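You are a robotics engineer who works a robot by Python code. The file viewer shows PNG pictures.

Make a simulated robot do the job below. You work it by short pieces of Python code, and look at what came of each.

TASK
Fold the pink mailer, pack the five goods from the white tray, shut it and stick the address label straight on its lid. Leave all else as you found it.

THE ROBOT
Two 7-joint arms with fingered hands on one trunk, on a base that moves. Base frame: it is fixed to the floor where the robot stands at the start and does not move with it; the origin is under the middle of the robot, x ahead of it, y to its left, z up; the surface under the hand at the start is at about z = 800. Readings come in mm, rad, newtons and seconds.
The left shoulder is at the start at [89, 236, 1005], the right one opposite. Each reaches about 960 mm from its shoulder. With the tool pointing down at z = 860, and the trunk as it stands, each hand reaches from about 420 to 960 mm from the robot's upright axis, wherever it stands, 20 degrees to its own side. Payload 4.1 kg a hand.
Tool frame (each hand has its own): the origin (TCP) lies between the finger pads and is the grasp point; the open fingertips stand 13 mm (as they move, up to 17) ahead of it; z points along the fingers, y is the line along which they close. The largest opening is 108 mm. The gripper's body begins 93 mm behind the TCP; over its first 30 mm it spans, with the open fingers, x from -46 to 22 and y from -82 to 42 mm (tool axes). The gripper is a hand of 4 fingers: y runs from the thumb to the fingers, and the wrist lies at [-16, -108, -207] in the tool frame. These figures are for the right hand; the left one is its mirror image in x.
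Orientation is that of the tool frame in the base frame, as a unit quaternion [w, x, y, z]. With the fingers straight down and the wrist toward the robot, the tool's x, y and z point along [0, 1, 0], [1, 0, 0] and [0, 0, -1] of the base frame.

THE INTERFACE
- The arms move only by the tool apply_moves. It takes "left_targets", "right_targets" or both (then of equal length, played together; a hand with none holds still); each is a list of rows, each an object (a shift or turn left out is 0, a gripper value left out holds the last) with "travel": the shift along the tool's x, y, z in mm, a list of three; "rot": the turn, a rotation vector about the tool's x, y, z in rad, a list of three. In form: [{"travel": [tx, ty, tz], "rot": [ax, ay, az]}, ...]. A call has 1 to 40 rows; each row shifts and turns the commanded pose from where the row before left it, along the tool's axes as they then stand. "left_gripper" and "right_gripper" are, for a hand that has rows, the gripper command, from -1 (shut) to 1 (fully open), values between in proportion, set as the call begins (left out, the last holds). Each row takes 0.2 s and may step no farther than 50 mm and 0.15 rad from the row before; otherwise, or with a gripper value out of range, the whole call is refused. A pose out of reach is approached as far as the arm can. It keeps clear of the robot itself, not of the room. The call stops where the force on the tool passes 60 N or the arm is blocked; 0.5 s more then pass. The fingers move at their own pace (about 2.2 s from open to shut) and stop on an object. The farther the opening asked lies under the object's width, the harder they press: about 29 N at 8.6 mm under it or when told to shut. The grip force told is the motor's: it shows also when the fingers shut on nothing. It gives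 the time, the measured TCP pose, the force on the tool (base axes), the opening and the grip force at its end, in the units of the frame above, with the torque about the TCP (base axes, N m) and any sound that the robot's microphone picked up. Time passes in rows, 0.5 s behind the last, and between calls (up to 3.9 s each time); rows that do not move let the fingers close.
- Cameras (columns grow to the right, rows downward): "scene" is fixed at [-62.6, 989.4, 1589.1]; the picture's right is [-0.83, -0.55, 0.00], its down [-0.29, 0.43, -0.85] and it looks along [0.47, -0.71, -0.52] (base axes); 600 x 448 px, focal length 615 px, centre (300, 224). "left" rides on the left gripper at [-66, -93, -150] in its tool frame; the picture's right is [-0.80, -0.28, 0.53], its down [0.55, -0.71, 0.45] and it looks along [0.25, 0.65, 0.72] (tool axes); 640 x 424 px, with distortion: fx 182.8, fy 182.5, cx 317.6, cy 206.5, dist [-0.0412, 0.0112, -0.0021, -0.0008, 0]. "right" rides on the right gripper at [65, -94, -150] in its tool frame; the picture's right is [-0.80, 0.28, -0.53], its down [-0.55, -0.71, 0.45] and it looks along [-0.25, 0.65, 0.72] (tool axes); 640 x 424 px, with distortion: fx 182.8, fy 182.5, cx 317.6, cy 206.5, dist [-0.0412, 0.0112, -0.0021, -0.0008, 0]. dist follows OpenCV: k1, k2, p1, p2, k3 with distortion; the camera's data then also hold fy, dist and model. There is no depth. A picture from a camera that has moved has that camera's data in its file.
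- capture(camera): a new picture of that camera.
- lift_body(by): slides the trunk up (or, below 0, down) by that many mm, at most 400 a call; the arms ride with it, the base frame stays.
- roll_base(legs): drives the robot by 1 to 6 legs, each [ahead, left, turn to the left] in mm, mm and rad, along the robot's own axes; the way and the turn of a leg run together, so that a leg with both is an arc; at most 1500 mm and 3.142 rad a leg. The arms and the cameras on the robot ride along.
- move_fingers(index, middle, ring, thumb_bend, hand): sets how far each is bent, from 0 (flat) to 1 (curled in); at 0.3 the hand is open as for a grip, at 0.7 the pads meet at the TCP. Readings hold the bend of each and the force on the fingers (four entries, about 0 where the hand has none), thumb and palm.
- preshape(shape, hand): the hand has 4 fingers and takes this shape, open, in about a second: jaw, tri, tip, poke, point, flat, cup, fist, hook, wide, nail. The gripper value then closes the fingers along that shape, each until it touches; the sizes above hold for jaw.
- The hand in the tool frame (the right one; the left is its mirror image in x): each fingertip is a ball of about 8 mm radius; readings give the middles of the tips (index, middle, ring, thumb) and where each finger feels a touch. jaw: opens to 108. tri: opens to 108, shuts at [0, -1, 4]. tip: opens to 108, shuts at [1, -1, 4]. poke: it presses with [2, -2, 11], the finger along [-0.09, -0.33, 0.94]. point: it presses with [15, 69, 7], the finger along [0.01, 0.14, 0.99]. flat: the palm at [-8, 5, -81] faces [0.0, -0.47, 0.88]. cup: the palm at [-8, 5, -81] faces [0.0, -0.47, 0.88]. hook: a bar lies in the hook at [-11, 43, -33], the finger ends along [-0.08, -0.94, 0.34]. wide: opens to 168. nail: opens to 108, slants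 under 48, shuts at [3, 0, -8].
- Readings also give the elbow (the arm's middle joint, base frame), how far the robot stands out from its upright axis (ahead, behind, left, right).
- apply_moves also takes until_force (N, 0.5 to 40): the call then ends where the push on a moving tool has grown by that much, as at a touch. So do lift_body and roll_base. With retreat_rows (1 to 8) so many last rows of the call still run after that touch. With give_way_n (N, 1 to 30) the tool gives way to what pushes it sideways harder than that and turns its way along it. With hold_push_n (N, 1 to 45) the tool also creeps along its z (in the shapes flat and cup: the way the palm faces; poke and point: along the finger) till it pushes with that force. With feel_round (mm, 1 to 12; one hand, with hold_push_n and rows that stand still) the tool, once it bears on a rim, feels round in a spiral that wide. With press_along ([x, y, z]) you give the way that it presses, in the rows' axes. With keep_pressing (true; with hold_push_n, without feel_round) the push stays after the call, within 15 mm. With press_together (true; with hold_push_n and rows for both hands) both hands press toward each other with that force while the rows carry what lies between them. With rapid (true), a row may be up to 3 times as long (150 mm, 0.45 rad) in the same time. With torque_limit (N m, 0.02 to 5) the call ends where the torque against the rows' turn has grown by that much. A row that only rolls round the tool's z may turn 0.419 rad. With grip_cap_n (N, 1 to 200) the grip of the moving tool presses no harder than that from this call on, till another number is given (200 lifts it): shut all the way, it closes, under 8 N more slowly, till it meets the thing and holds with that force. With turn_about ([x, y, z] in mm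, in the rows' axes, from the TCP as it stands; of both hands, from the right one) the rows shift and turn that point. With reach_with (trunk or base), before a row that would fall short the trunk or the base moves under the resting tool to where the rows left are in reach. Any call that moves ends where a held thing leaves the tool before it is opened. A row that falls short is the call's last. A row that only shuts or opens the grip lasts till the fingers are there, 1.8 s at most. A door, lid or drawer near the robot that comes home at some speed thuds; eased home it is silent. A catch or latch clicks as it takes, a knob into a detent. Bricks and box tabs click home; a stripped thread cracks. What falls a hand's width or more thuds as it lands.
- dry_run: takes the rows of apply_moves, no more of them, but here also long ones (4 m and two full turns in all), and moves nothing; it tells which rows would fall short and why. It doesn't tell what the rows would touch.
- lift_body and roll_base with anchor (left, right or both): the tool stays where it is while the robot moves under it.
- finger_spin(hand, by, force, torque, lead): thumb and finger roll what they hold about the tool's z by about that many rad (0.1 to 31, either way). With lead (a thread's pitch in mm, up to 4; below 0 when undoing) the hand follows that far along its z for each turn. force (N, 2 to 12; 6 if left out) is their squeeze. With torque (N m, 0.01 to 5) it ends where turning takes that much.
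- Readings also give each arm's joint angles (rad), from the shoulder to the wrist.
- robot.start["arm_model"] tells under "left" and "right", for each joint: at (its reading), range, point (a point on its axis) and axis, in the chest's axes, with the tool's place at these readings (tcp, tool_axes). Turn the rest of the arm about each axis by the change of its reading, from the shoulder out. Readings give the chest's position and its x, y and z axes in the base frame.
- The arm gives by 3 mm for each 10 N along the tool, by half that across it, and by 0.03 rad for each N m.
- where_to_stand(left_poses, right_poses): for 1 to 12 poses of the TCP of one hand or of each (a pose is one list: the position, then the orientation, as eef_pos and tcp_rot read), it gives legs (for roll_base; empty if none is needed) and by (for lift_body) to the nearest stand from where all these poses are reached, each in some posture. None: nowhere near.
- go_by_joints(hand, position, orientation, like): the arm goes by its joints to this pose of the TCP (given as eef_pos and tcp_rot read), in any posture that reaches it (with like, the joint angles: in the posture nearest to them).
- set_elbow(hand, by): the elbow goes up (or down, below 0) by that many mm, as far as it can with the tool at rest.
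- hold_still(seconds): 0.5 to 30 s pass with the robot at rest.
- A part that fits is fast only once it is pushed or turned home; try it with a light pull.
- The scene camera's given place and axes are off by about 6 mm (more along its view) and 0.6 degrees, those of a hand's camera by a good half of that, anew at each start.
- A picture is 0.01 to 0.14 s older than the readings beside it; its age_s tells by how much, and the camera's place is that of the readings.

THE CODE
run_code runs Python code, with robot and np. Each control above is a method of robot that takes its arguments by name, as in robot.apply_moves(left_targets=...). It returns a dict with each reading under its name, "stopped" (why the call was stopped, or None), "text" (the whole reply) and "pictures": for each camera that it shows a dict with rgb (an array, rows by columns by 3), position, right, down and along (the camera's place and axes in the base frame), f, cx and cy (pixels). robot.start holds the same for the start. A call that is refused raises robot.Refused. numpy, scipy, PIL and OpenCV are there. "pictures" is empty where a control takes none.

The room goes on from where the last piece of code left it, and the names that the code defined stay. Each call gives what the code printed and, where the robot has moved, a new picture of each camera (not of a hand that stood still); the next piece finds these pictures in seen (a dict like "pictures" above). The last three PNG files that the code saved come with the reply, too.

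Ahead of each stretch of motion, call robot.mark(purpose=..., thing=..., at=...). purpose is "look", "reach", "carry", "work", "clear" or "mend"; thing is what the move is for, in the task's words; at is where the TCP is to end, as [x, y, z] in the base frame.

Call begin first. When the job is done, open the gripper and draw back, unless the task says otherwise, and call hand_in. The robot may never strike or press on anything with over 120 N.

Request:
begin()

```text
The code runs in /workdir/runs/start0.
time: 0.0
left_eef_pos: [563.4, 371.1, 1065.6]
left_tcp_rot: [-0.001, 0.707, 0.707, -0.001]
left_contact_force: [0.5, -0.4, 0.3]
left_torque: [-0.02, -0.02, 0.04]
left_gripper_width: 107.4
left_gripper_force: 0.1
left_shape: jaw
left_bend: [0.3, 0.3, 0.3, 0.3]
left_finger forces: [0.0, 0.0, 0.1, 0.1, 0.1, 0.0]
left_fingertips: [[-9.3, 61.1, 4.2], [10.3, 61.8, 3.8], [28.1, 62.2, -0.9], [7.4, -61.1, 1.9]]
left_joint angles: [1.093, 1.36, -0.255, 2.086, 1.447, -1.827, 0.873]
left_elbow: [277.0, 567.8, 1042.0]
right_eef_pos: [551.9, -108.3, 1058.5]
right_tcp_rot: [0.0, 0.707, 0.707, -0.002]
right_contact_force: [0.4, 0.5, -0.2]
right_torque: [-0.03, 0.02, 0.01]
right_gripper_width: 107.6
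right_gripper_force: 0.1
right_shape: jaw
right_bend: [0.3, 0.3, 0.3, 0.3]
right_finger forces: [0.0, 0.0, 0.0, 0.0, 0.1, 0.0]
right_fingertips: [[8.5, 60.9, 4.6], [-10.5, 62.9, 4.3], [-27.3, 62.0, -0.3], [-6.8, -60.5, 1.8]]
right_joint angles: [1.721, 1.004, -0.866, 1.806, -1.747, 1.791, -2.016]
right_elbow: [391.8, -430.2, 1149.5]
trunk travel left (down, up): [-500.0, 440.0]
robot x, y, heading: [-0.2, 1.0, 0.002]
stands out: [645.0, 289.0, 652.0, 507.0]
chest position: [4.3, 0.5, 993.3]
chest axes: [[1.0, 0.0, -0.0039], [0.0, 1.0, -0.0009], [0.0039, 0.0009, 1.0]]
at 0 s; pictures: scene, right, left
```

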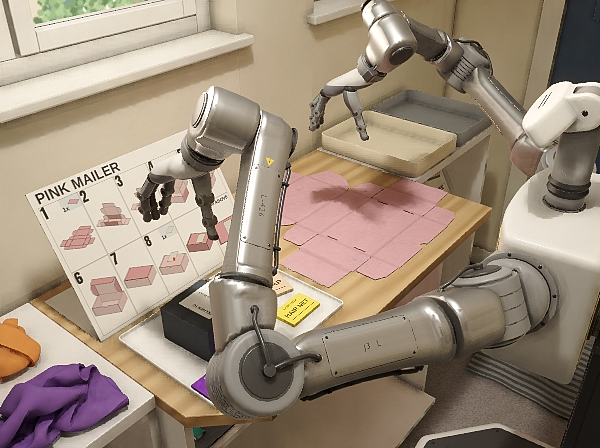

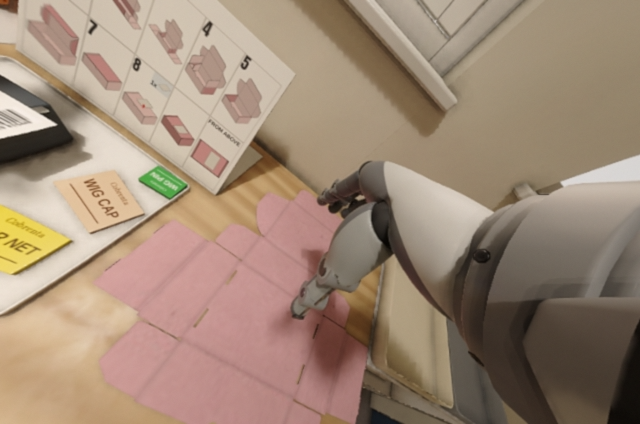

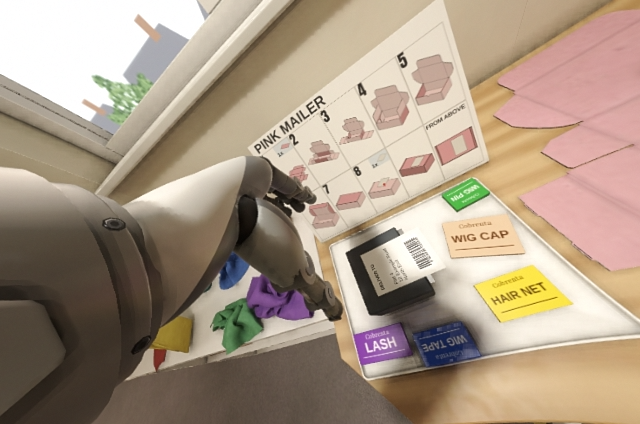

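```python
from PIL import Image
import cv2, os, json
print(os.getcwd())
print(robot.start.keys())
P=robot.start['pictures']
for k,v in P.items():
    print(k,{a:(b if a!='rgb' else b.shape) for a,b in v.items()})
def save(img,name,s=1,box=None):
    im=Image.fromarray(np.asarray(img).astype(np.uint8))
    if box: im=im.crop(box)
    im=im.resize((int(im.width*s),int(im.height*s)),Image.LANCZOS)
    im.save(name)
save(P['scene']['rgb'],'a.png',2.5)
save(P['left']['rgb'],'b.png',2.5)
save(P['right']['rgb'],'c.png',2.5)
print(robot.start['arm_model'])
print([m for m in dir(robot) if not m.startswith('_')])
```

```text
/workdir/runs/start0
dict_keys(['stopped', 'text', 'time', 'left_eef_pos', 'left_tcp_rot', 'left_contact_force', 'left_torque', 'left_gripper_width', 'left_gripper_force', 'left_shape', 'left_bend', 'left_finger forces', 'left_fingertips', 'left_joint angles', 'left_elbow', 'right_eef_pos', 'right_tcp_rot', 'right_contact_force', 'right_torque', 'right_gripper_width', 'right_gripper_force', 'right_shape', 'right_bend', 'right_finger forces', 'right_fingertips', 'right_joint angles', 'right_elbow', 'trunk travel left (down, up)', 'robot x, y, heading', 'stands out', 'chest position', 'chest axes', 'pictures', 'arm_model'])
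scene {'position': array([ -62.6,  989.4, 1589.1]), 'right': array([-0.8335, -0.5525,  0.    ]), 'down': array([-0.2872,  0.4333, -0.8543]), 'along': array([ 0.472 , -0.7121, -0.5198]), 'f': 615.4, 'cx': 300.0, 'cy': 224.0, 'age_s': 0.026, 'rgb': (448, 600, 3)}
right {'position': array([ 458.5,  -42.4, 1209.9]), 'right': array([ 0.2843, -0.7965,  0.5337]), 'down': array([-0.7059, -0.5506, -0.4456]), 'along': array([ 0.6487, -0.25  , -0.7187]), 'f': 182.8, 'cx': 317.6, 'cy': 206.5, 'fy': 182.5, 'dist': array([-0.0412,  0.0112, -0.0021, -0.0008,  0.    ]), 'model': 'radial', 'age_s': 0.037, 'rgb': (424, 640, 3)}
left {'position': array([ 469.5,  306.1, 1216. ]), 'right': array([-0.2828, -0.7993, -0.5302]), 'down': array([-0.7081,  0.5469, -0.4466]), 'along': array([ 0.647 ,  0.2492, -0.7206]), 'f': 182.8, 'cx': 317.6, 'cy': 206.5, 'fy': 182.5, 'dist': array([-0.0412,  0.0112, -0.0021, -0.0008,  0.    ]), 'model': 'radial', 'age_s': 0.029, 'rgb': (424, 640, 3)}
{'left': {'at': [1.0924, 1.35944, -0.25482, 2.08654, 1.44775, -1.82701, 0.87336], 'range': [[-1.15192, 2.96706], [-0.40143, 2.56563], [-2.56563, 2.56563], [0.03491, 2.51327], [-2.86234, 2.86234], [-2.00713, 2.00713], [-3.00197, 3.00197]], 'point': [[66.2, 164.8, 0.7], [85.4, 234.9, 12.1], [135.3, 338.2, 17.2], [271.8, 568.6, 51.1], [329.6, 509.6, 124.1], [445.8, 385.0, 284.1], [479.2, 385.0, 240.4]], 'axis': [[0.0011, -0.9551, -0.2964], [0.457, -0.2631, 0.8497], [-0.4342, -0.8997, -0.045], [0.636, -0.2708, -0.7226], [-0.3408, 0.7415, -0.5779], [-0.609, -0.6424, -0.4652], [-0.6065, -0.0009, 0.7951]], 'slides': [False, False, False, False, False, False, False], 'tcp': [555.3, 369.0, 77.8], 'tool_axes': [[-0.0008, 1.0, 0.0005], [1.0, 0.0008, 0.0058], [0.0058, 0.0005, -1.0]]}, 'right': {'at': [1.72124, 1.00287, -0.86499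, 1.80607, -1.74638, 1.79088, -2.01586], 'range': [[-1.15192, 2.96706], [-0.40143, 2.56563], [-2.56563, 2.56563], [0.03491, 2.51327], [-2.86234, 2.86234], [-2.00713, 2.00713], [-3.00197, 3.00197]], 'point': [[66.2, -166.5, 0.4], [87.6, -232.8, 24.3], [174.1, -299.8, 59.1], [388.2, -432.2, 156.4], [435.4, -351.5, 214.8], [433.7, -125.7, 275.4], [467.1, -125.7, 231.7]], 'axis': [[-0.0011, -0.9556, 0.2947], [0.1535, -0.2913, -0.9442], [0.7532, -0.584, 0.3026], [-0.5317, -0.2697, 0.8029], [0.201, 0.8807, 0.429], [-0.7172, 0.4306, -0.5479], [0.6072, 0.0006, -0.7945]], 'slides': [False, False, False, False, False, False, False], 'tcp': [543.4, -109.4, 69.2], 'tool_axes': [[-0.0002, 1.0, 0.0005], [1.0, 0.0002, 0.0068], [0.0068, 0.0005, -1.0]]}}
['Refused', 'start']
at 0 s; pictures: a.png, b.png, c.png
```

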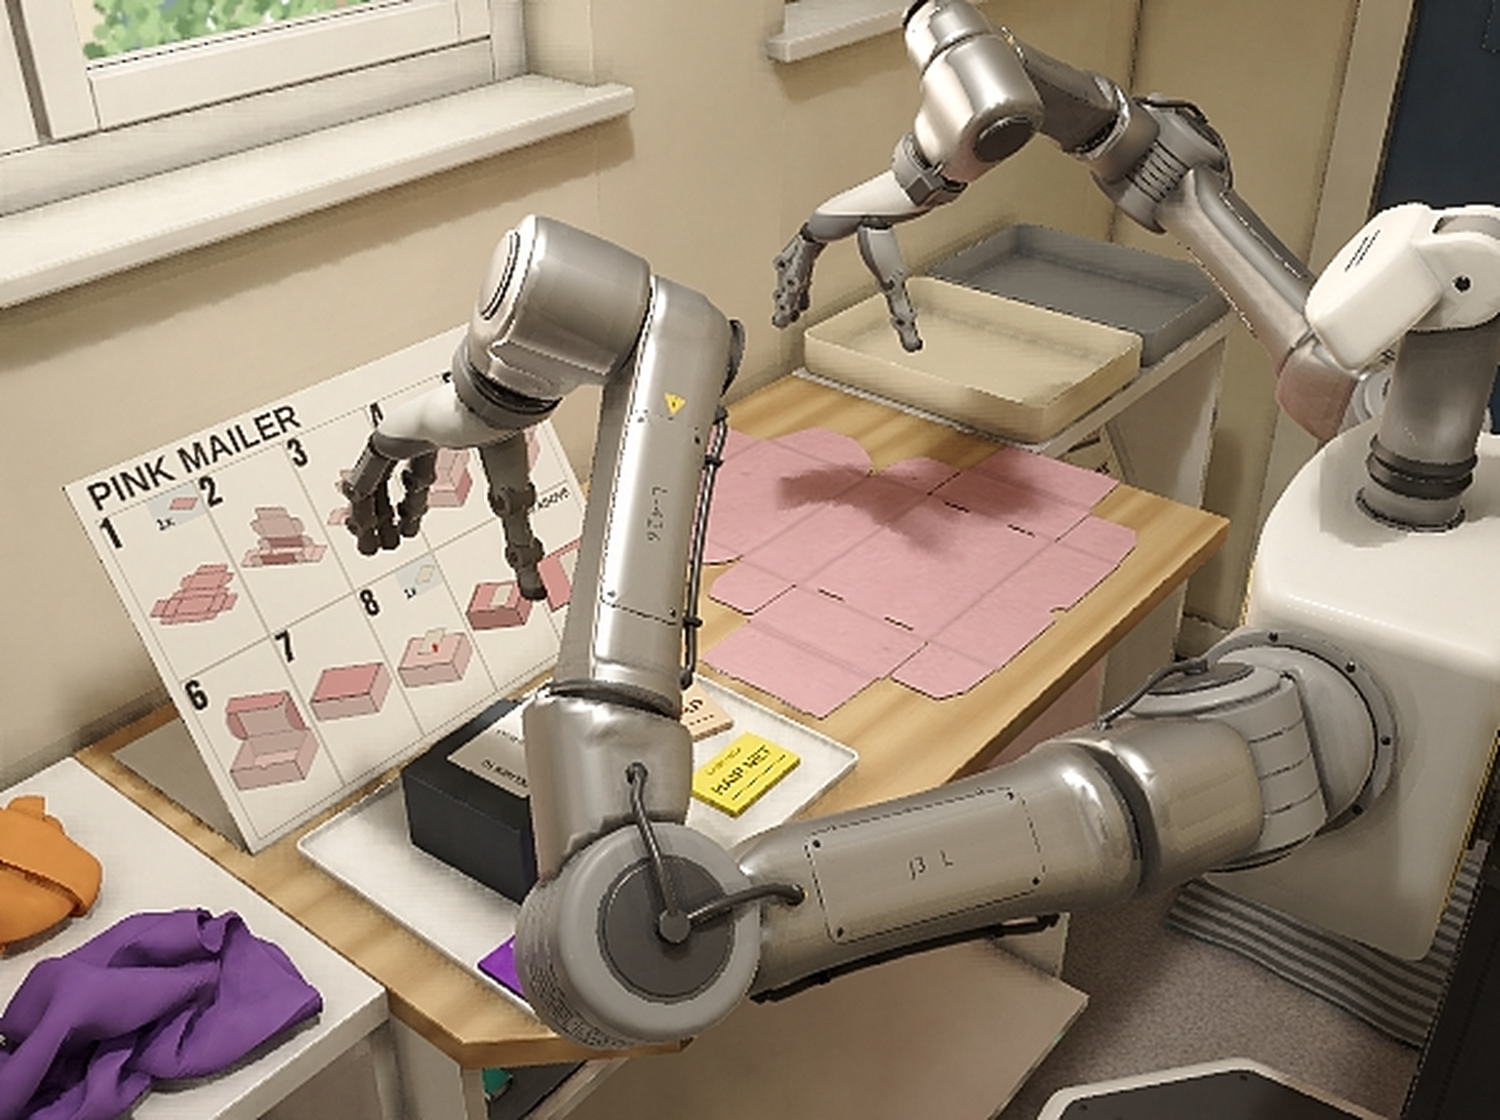

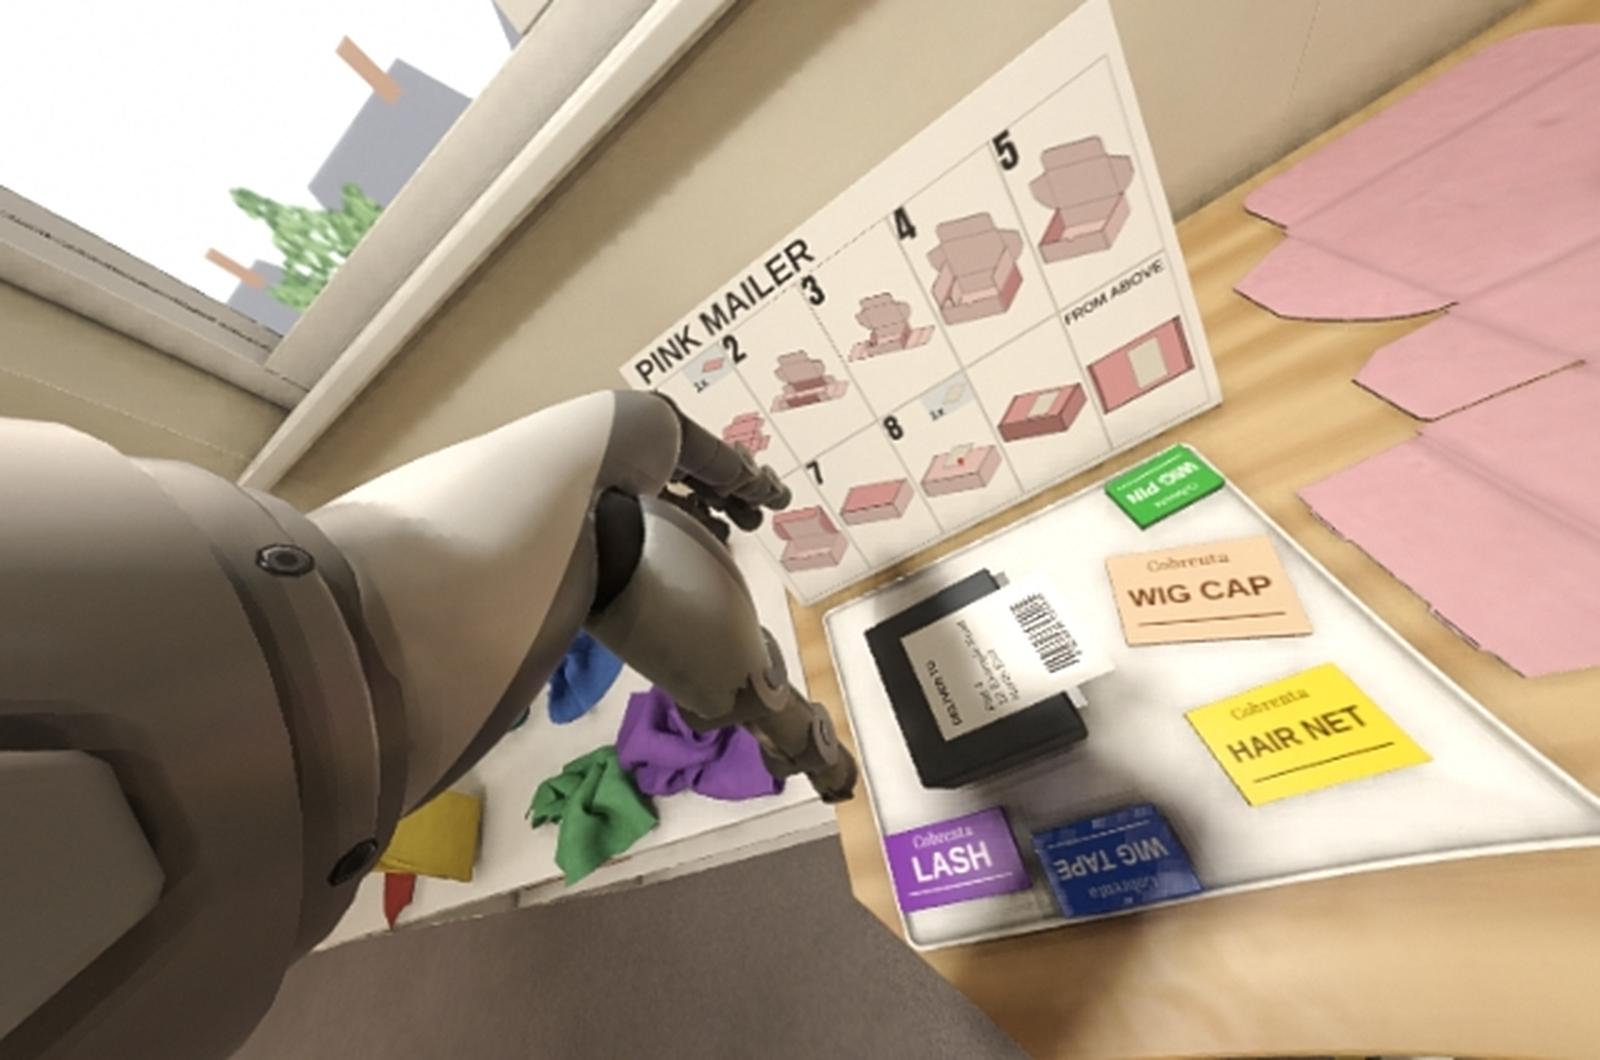

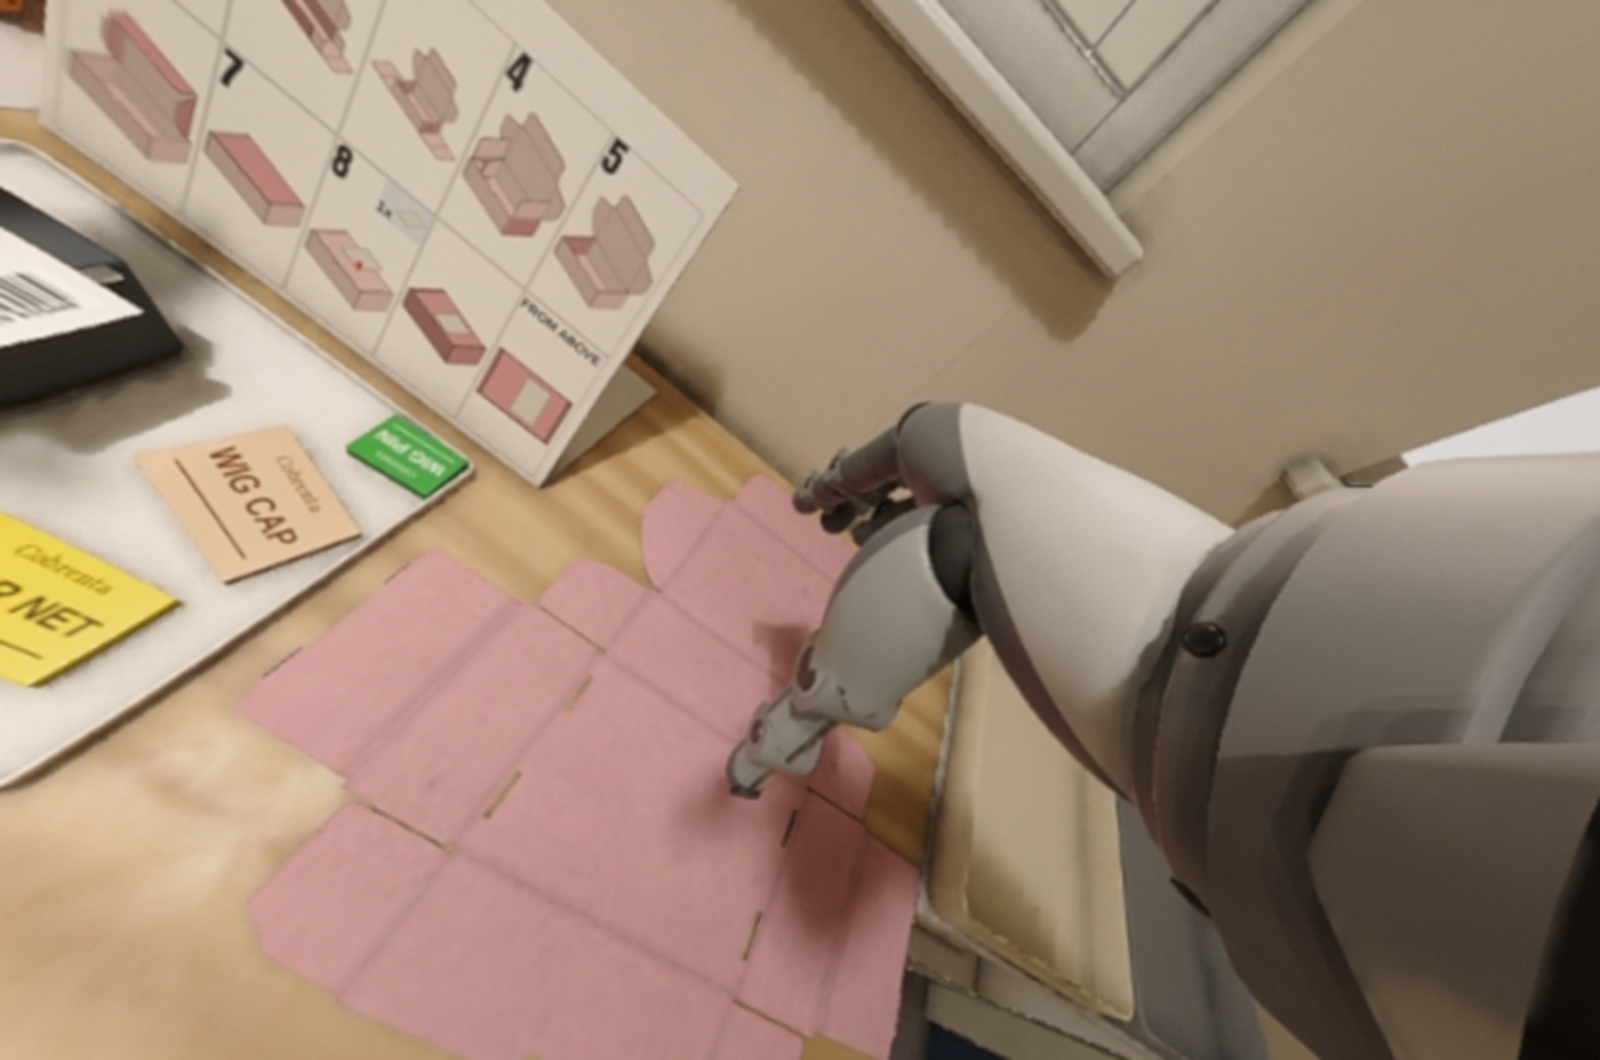

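```python
from scipy.spatial.transform import Rotation as Rot
def proj(cam,X):
    X=np.asarray(X,float); d=X-cam['position']
    z=d@cam['along']; x=(d@cam['right'])/z; y=(d@cam['down'])/z
    if 'dist' in cam and cam['dist'] is not None:
        k1,k2,p1,p2,k3=cam['dist']; r2=x*x+y*y
        rad=1+k1*r2+k2*r2*r2+k3*r2**3
        x,y=x*rad+2*p1*x*y+p2*(r2+2*x*x), y*rad+p1*(r2+2*y*y)+2*p2*x*y
    u=cam['cx']+cam['f']*x; v=cam['cy']+cam.get('fy',cam['f'])*y
    u=np.where(z>0,u,-1e4)
    return np.stack([u,v],-1)
def ray(cam,u,v):
    x=(u-cam['cx'])/cam['f']; y=(v-cam['cy'])/cam.get('fy',cam['f'])
    if 'dist' in cam and cam['dist'] is not None:
        k1,k2,p1,p2,k3=cam['dist']; x0,y0=x,y
        for i in range(40):
            r2=x*x+y*y; rad=1+k1*r2+k2*r2*r2+k3*r2**3
            x,y=(x0-(2*p1*x*y+p2*(r2+2*x*x)))/rad,(y0-(p1*(r2+2*y*y)+2*p2*x*y))/rad
    d=cam['along']+x*cam['right']+y*cam['down']
    return d/np.linalg.norm(d)
def hit(cam,u,v,z=800):
    d=ray(cam,u,v); return cam['position']+d*(z-cam['position'][2])/d[2]
def tri(*obs):
    A=np.zeros((3,3)); b=np.zeros(3); L=[]
    for cam,u,v in obs:
        d=ray(cam,u,v); M=np.eye(3)-np.outer(d,d); A+=M; b+=M@cam['position']; L.append((M,cam['position']))
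    X=np.linalg.solve(A,b)
    return X,[round(float(np.linalg.norm(M@(X-p))),1) for M,p in L]
def warp(cam,O,U,V,w,h):
    jj,ii=np.meshgrid(np.arange(w),np.arange(h))
    X=np.asarray(O,float)+jj[...,None]*np.asarray(U,float)+ii[...,None]*np.asarray(V,float)
    uv=proj(cam,X).astype(np.float32)
    return cv2.remap(np.asarray(cam['rgb']).astype(np.uint8),uv[...,0]-0.5,uv[...,1]-0.5,cv2.INTER_CUBIC)
def top(cam,name,z=800,xr=(250,900),yr=(-400,550),s=1.6,grid=50,ret=False):
    # up = +x, left = +y
    w=int((yr[1]-yr[0])*s); h=int((xr[1]-xr[0])*s)
    im=warp(cam,[xr[1],yr[1],z],[0,-1/s,0],[-1/s,0,0],w,h).copy()
    if grid:
        ov=im.copy()
        for x in range(int(np.ceil(xr[0]/grid)*grid),int(xr[1])+1,grid):
            r=int(round((xr[1]-x)*s)); cv2.line(ov,(0,r),(w,r),(0,90,255),1); cv2.putText(im,str(x),(2,r-2),0,0.45,(0,0,200),1,cv2.LINE_AA)
        for y in range(int(np.ceil(yr[0]/grid)*grid),int(yr[1])+1,grid):
            c=int(round((yr[1]-y)*s)); cv2.line(ov,(c,0),(c,h),(0,90,255),1); cv2.putText(im,str(y),(c+2,12),0,0.45,(0,0,200),1,cv2.LINE_AA)
        im=cv2.addWeighted(im,0.75,ov,0.25,0)
    if name: Image.fromarray(im).save(name)
    if ret: return im
top(P['scene'],'a.png'); top(P['left'],'b.png'); top(P['right'],'c.png')
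```

```text
at 0 s; pictures: a.png, b.png, c.png
```

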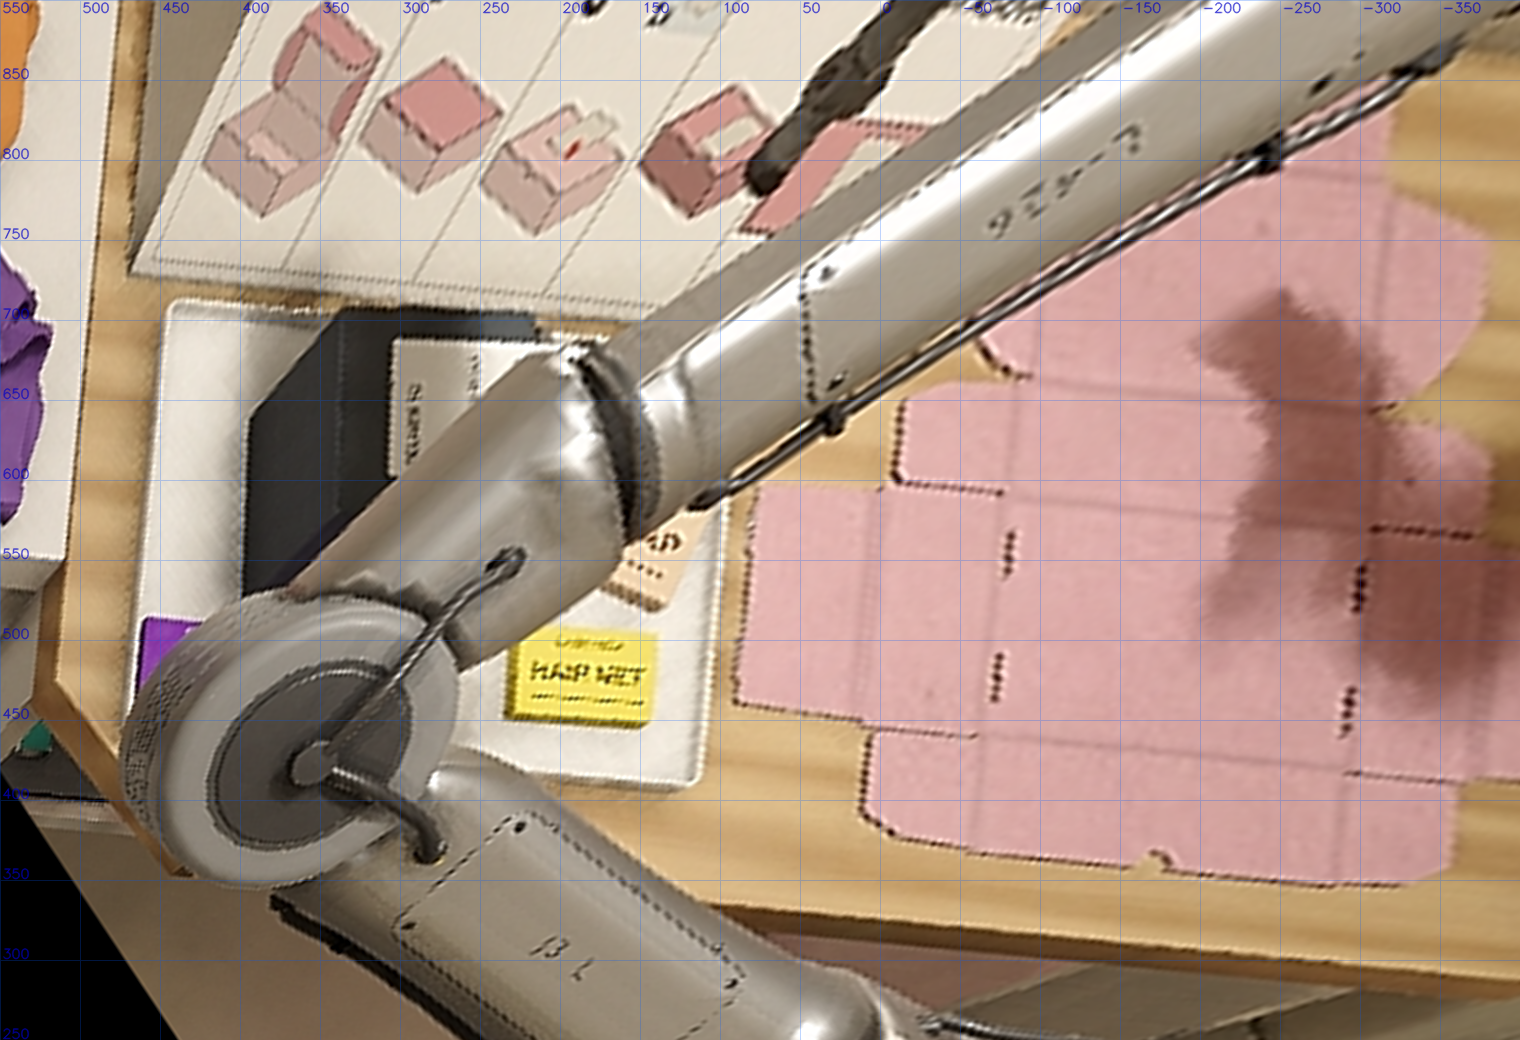

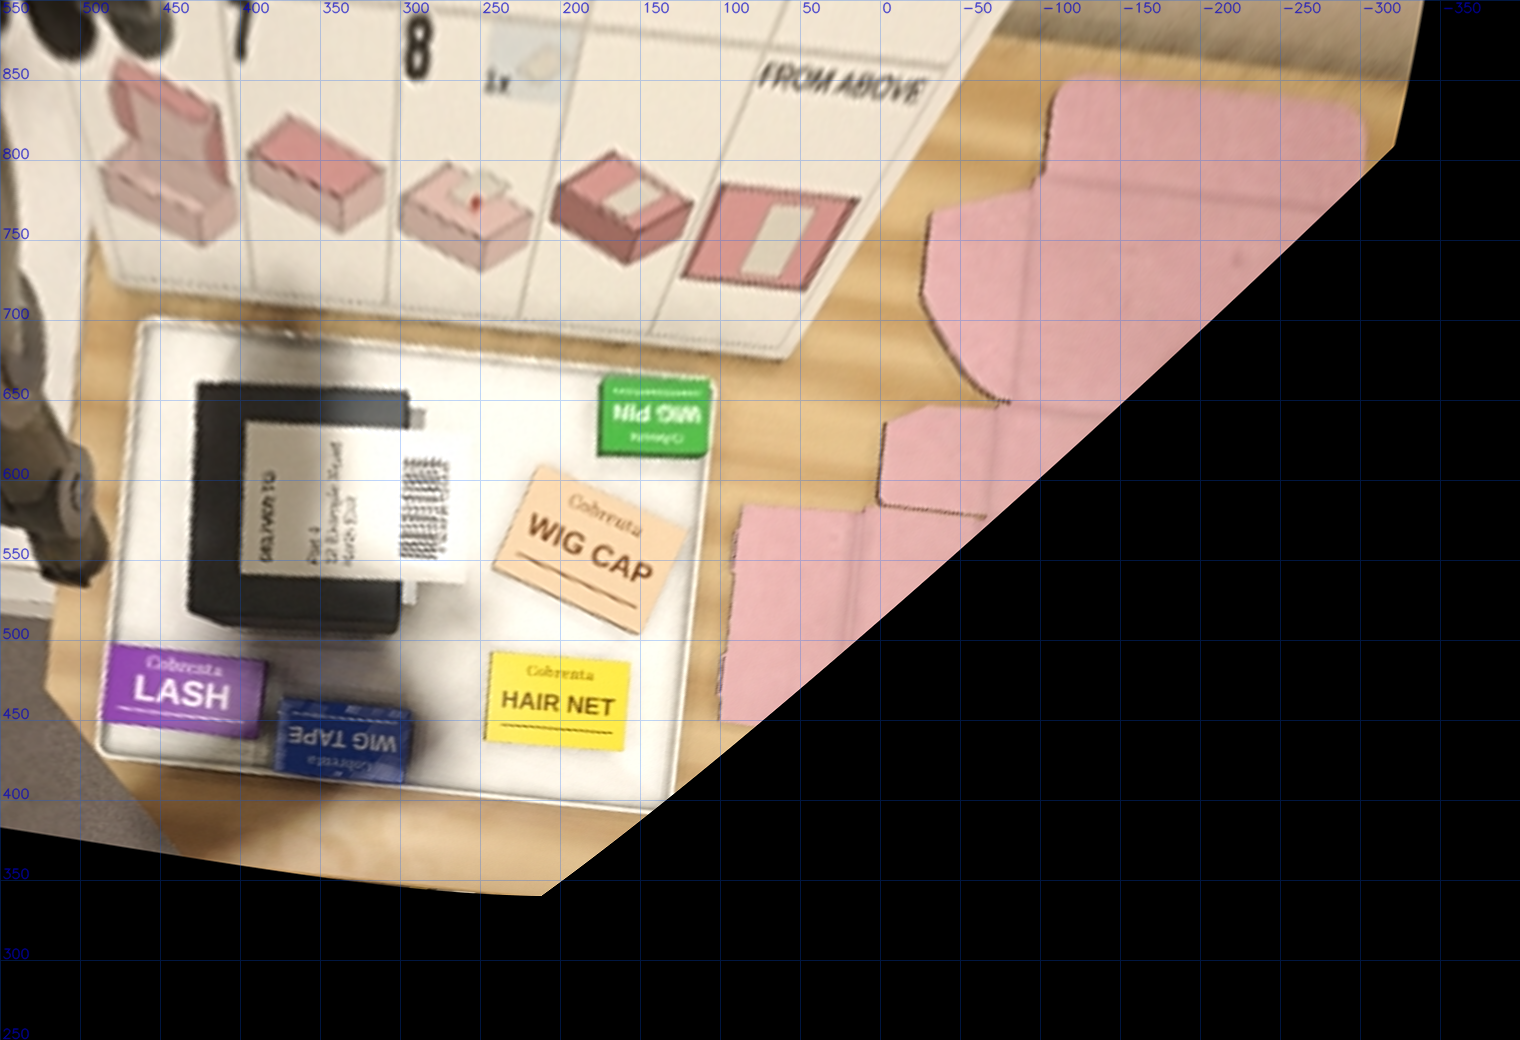

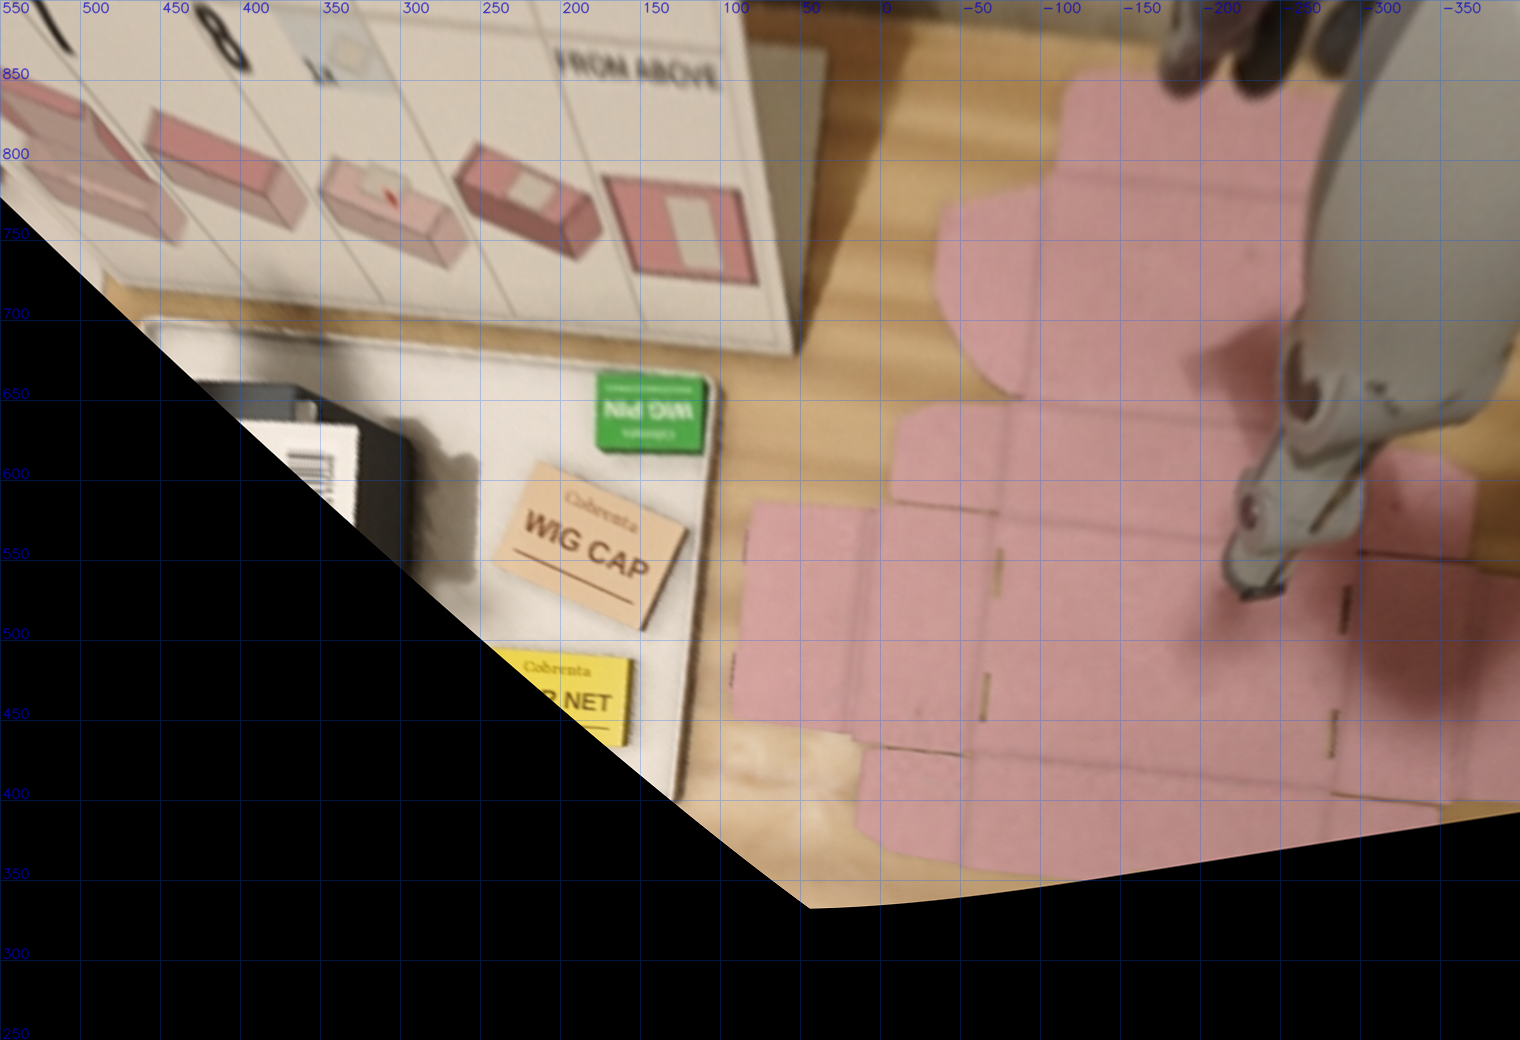

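```python
S,L,R=P['scene'],P['left'],P['right']
TL,e=tri((S,65/2.5,487/2.5),(L,620/2.5,365/2.5));print(TL,e)
BL,e=tri((S,247/2.5,852/2.5),(L,803/2.5,605/2.5),(R,40/2.5,122/2.5));print(BL,e)
BR,e=tri((L,1222/2.5,400/2.5),(R,540/2.5,487/2.5));print(BR,e)
TR,e=tri((L,1108/2.5,-5/2.5),(R,738/2.5,187/2.5));print(TR,e)
U=(BR-BL); V=(BL-TL); print(np.linalg.norm(U),np.linalg.norm(V))
w=1700;h=int(w*np.linalg.norm(V)/np.linalg.norm(U))
for c,n in ((S,'a.png'),(L,'b.png'),(R,'c.png')):
    Image.fromarray(warp(c,TL,U/w,V/h,w,h)).save(n)
```

```text
[ 872.8689671   458.01921214 1066.00926296] [0.2, 0.2]
[723.98592474 475.23034795 804.85602679] [4.9, 2.4, 4.2]
[680.90527895  54.92558152 795.49642656] [1.1, 1.1]
[ 823.92828226   39.30566821 1059.60253848] [1.9, 1.9]
422.61050726082226 301.1036304322804
at 0 s; pictures: a.png, b.png, c.png
```

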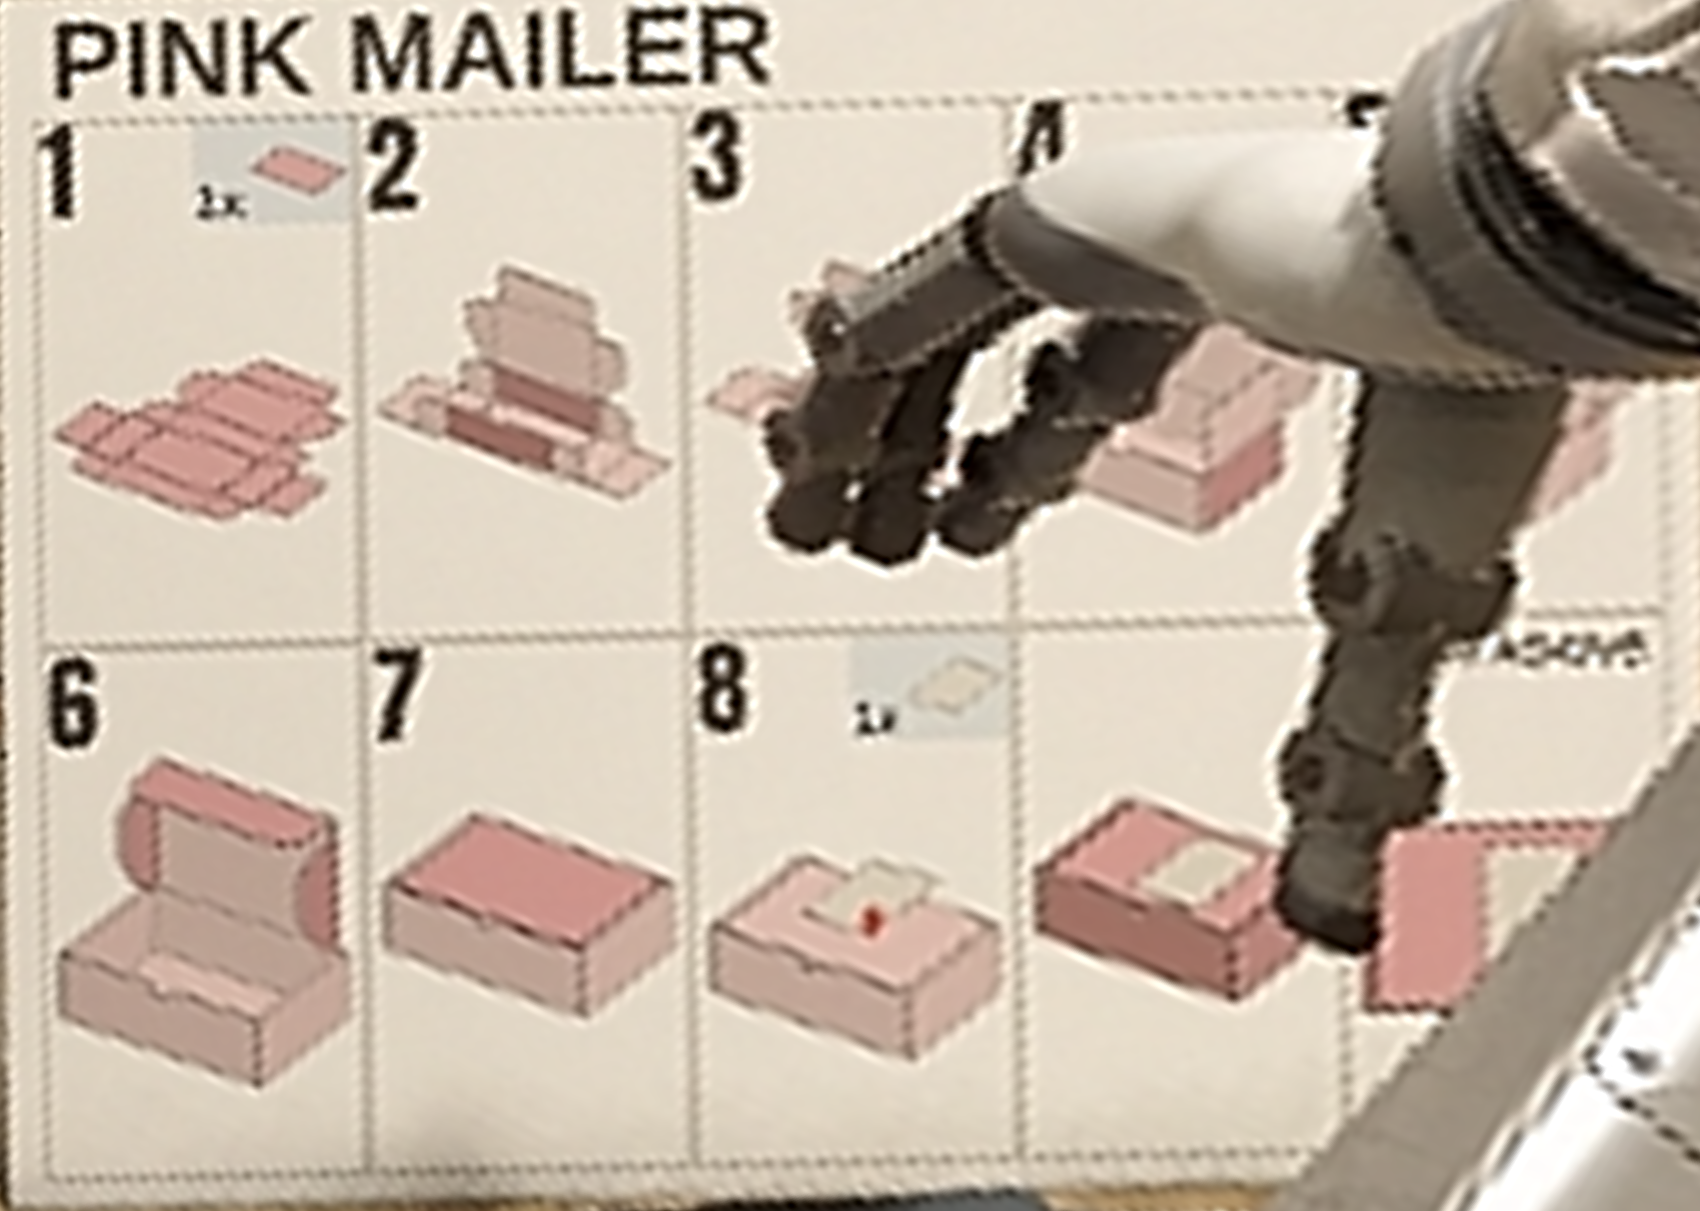

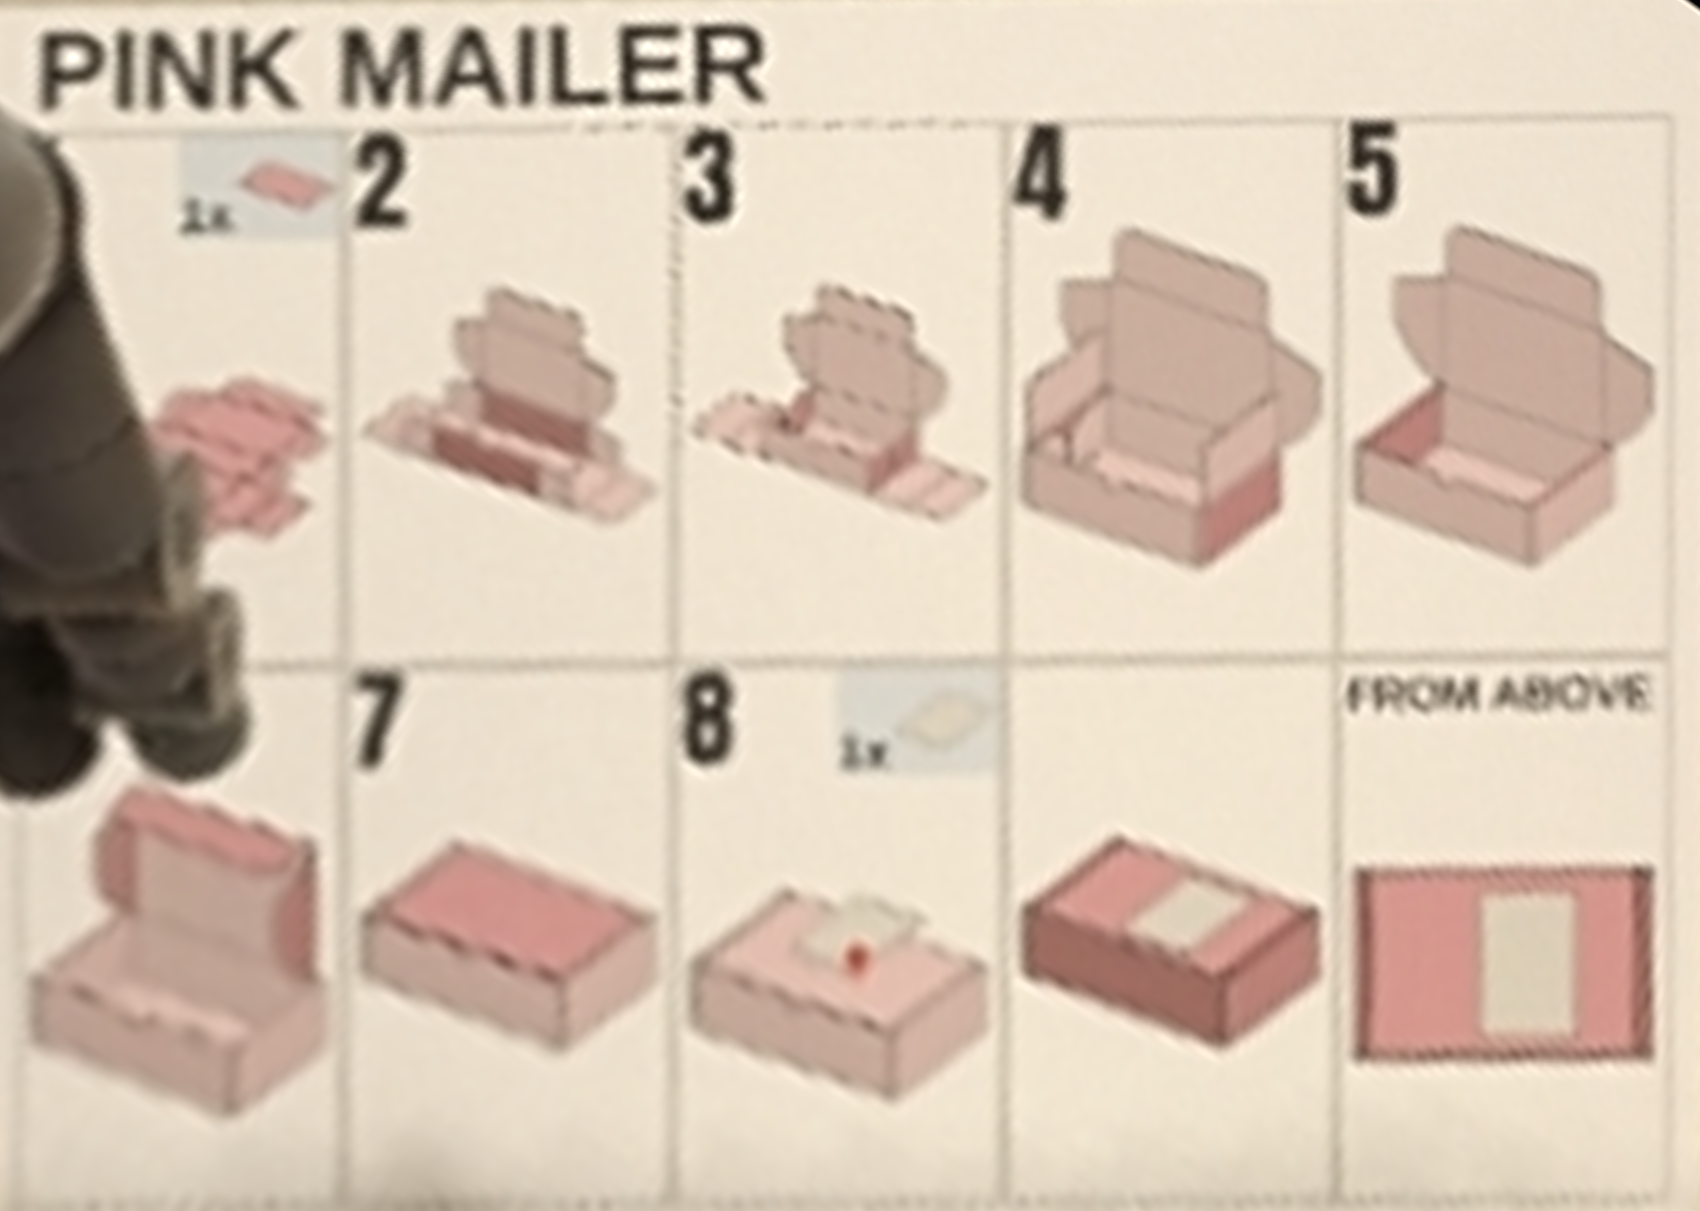

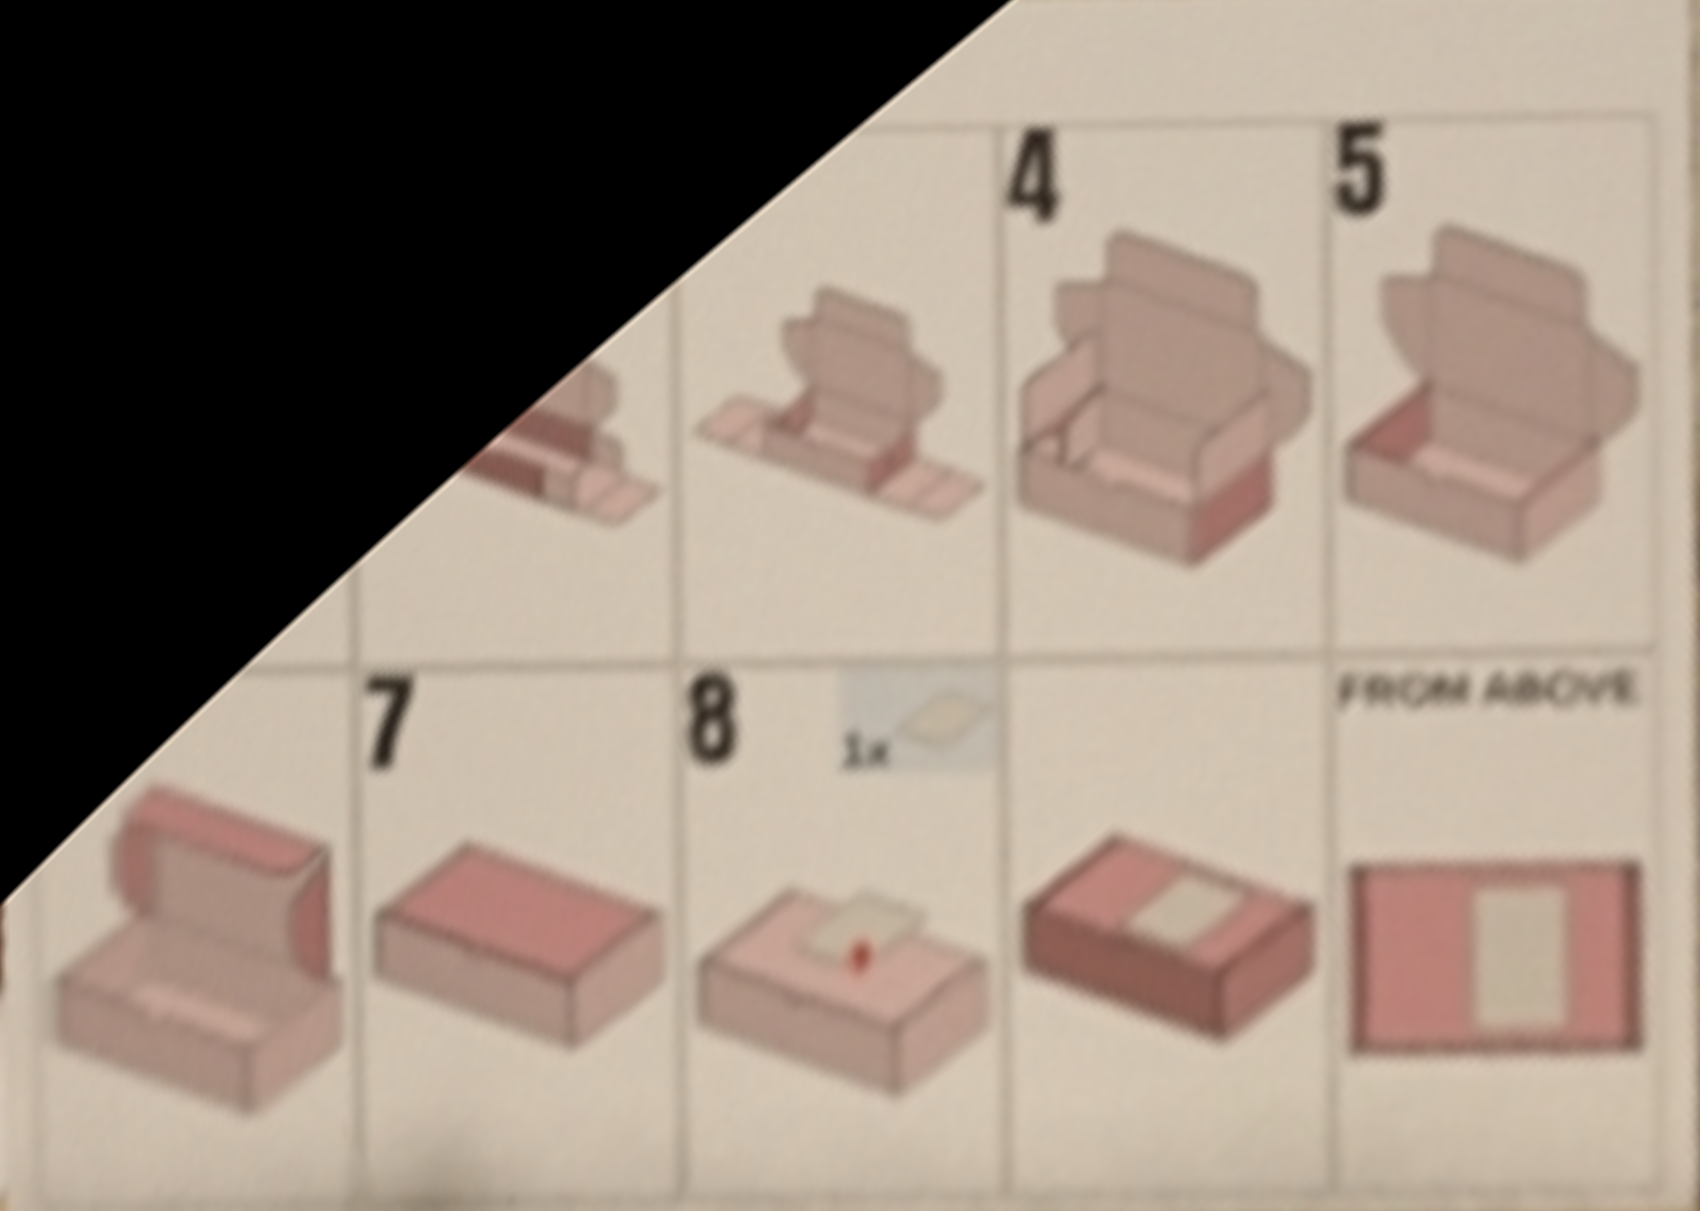

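```python
import datetime
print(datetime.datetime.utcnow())
def cap(name,n=4):
    ims=[]
    for i in range(n):
        r=robot.capture(camera=name); c=r['pictures'][name]; ims.append(c['rgb'].astype(float))
    c=dict(c); c['rgb']=np.clip(np.mean(ims,0),0,255).astype(np.uint8); 
    return c
r=robot.capture(camera='scene'); print(r.keys()); print(r['text'])
S0,L0,R0=cap('scene',6),cap('left',6),cap('right',6)
save(S0['rgb'],'a.png',6,(260,140,510,300))
save(L0['rgb'],'b.png',6,(420,0,640,290))
save(R0['rgb'],'c.png',5,(80,170,400,424))
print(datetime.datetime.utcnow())
```

```text
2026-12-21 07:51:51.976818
dict_keys(['stopped', 'text', 'taken', 'pictures'])
taken
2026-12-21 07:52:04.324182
at 0 s; pictures: a.png, b.png, c.png
```

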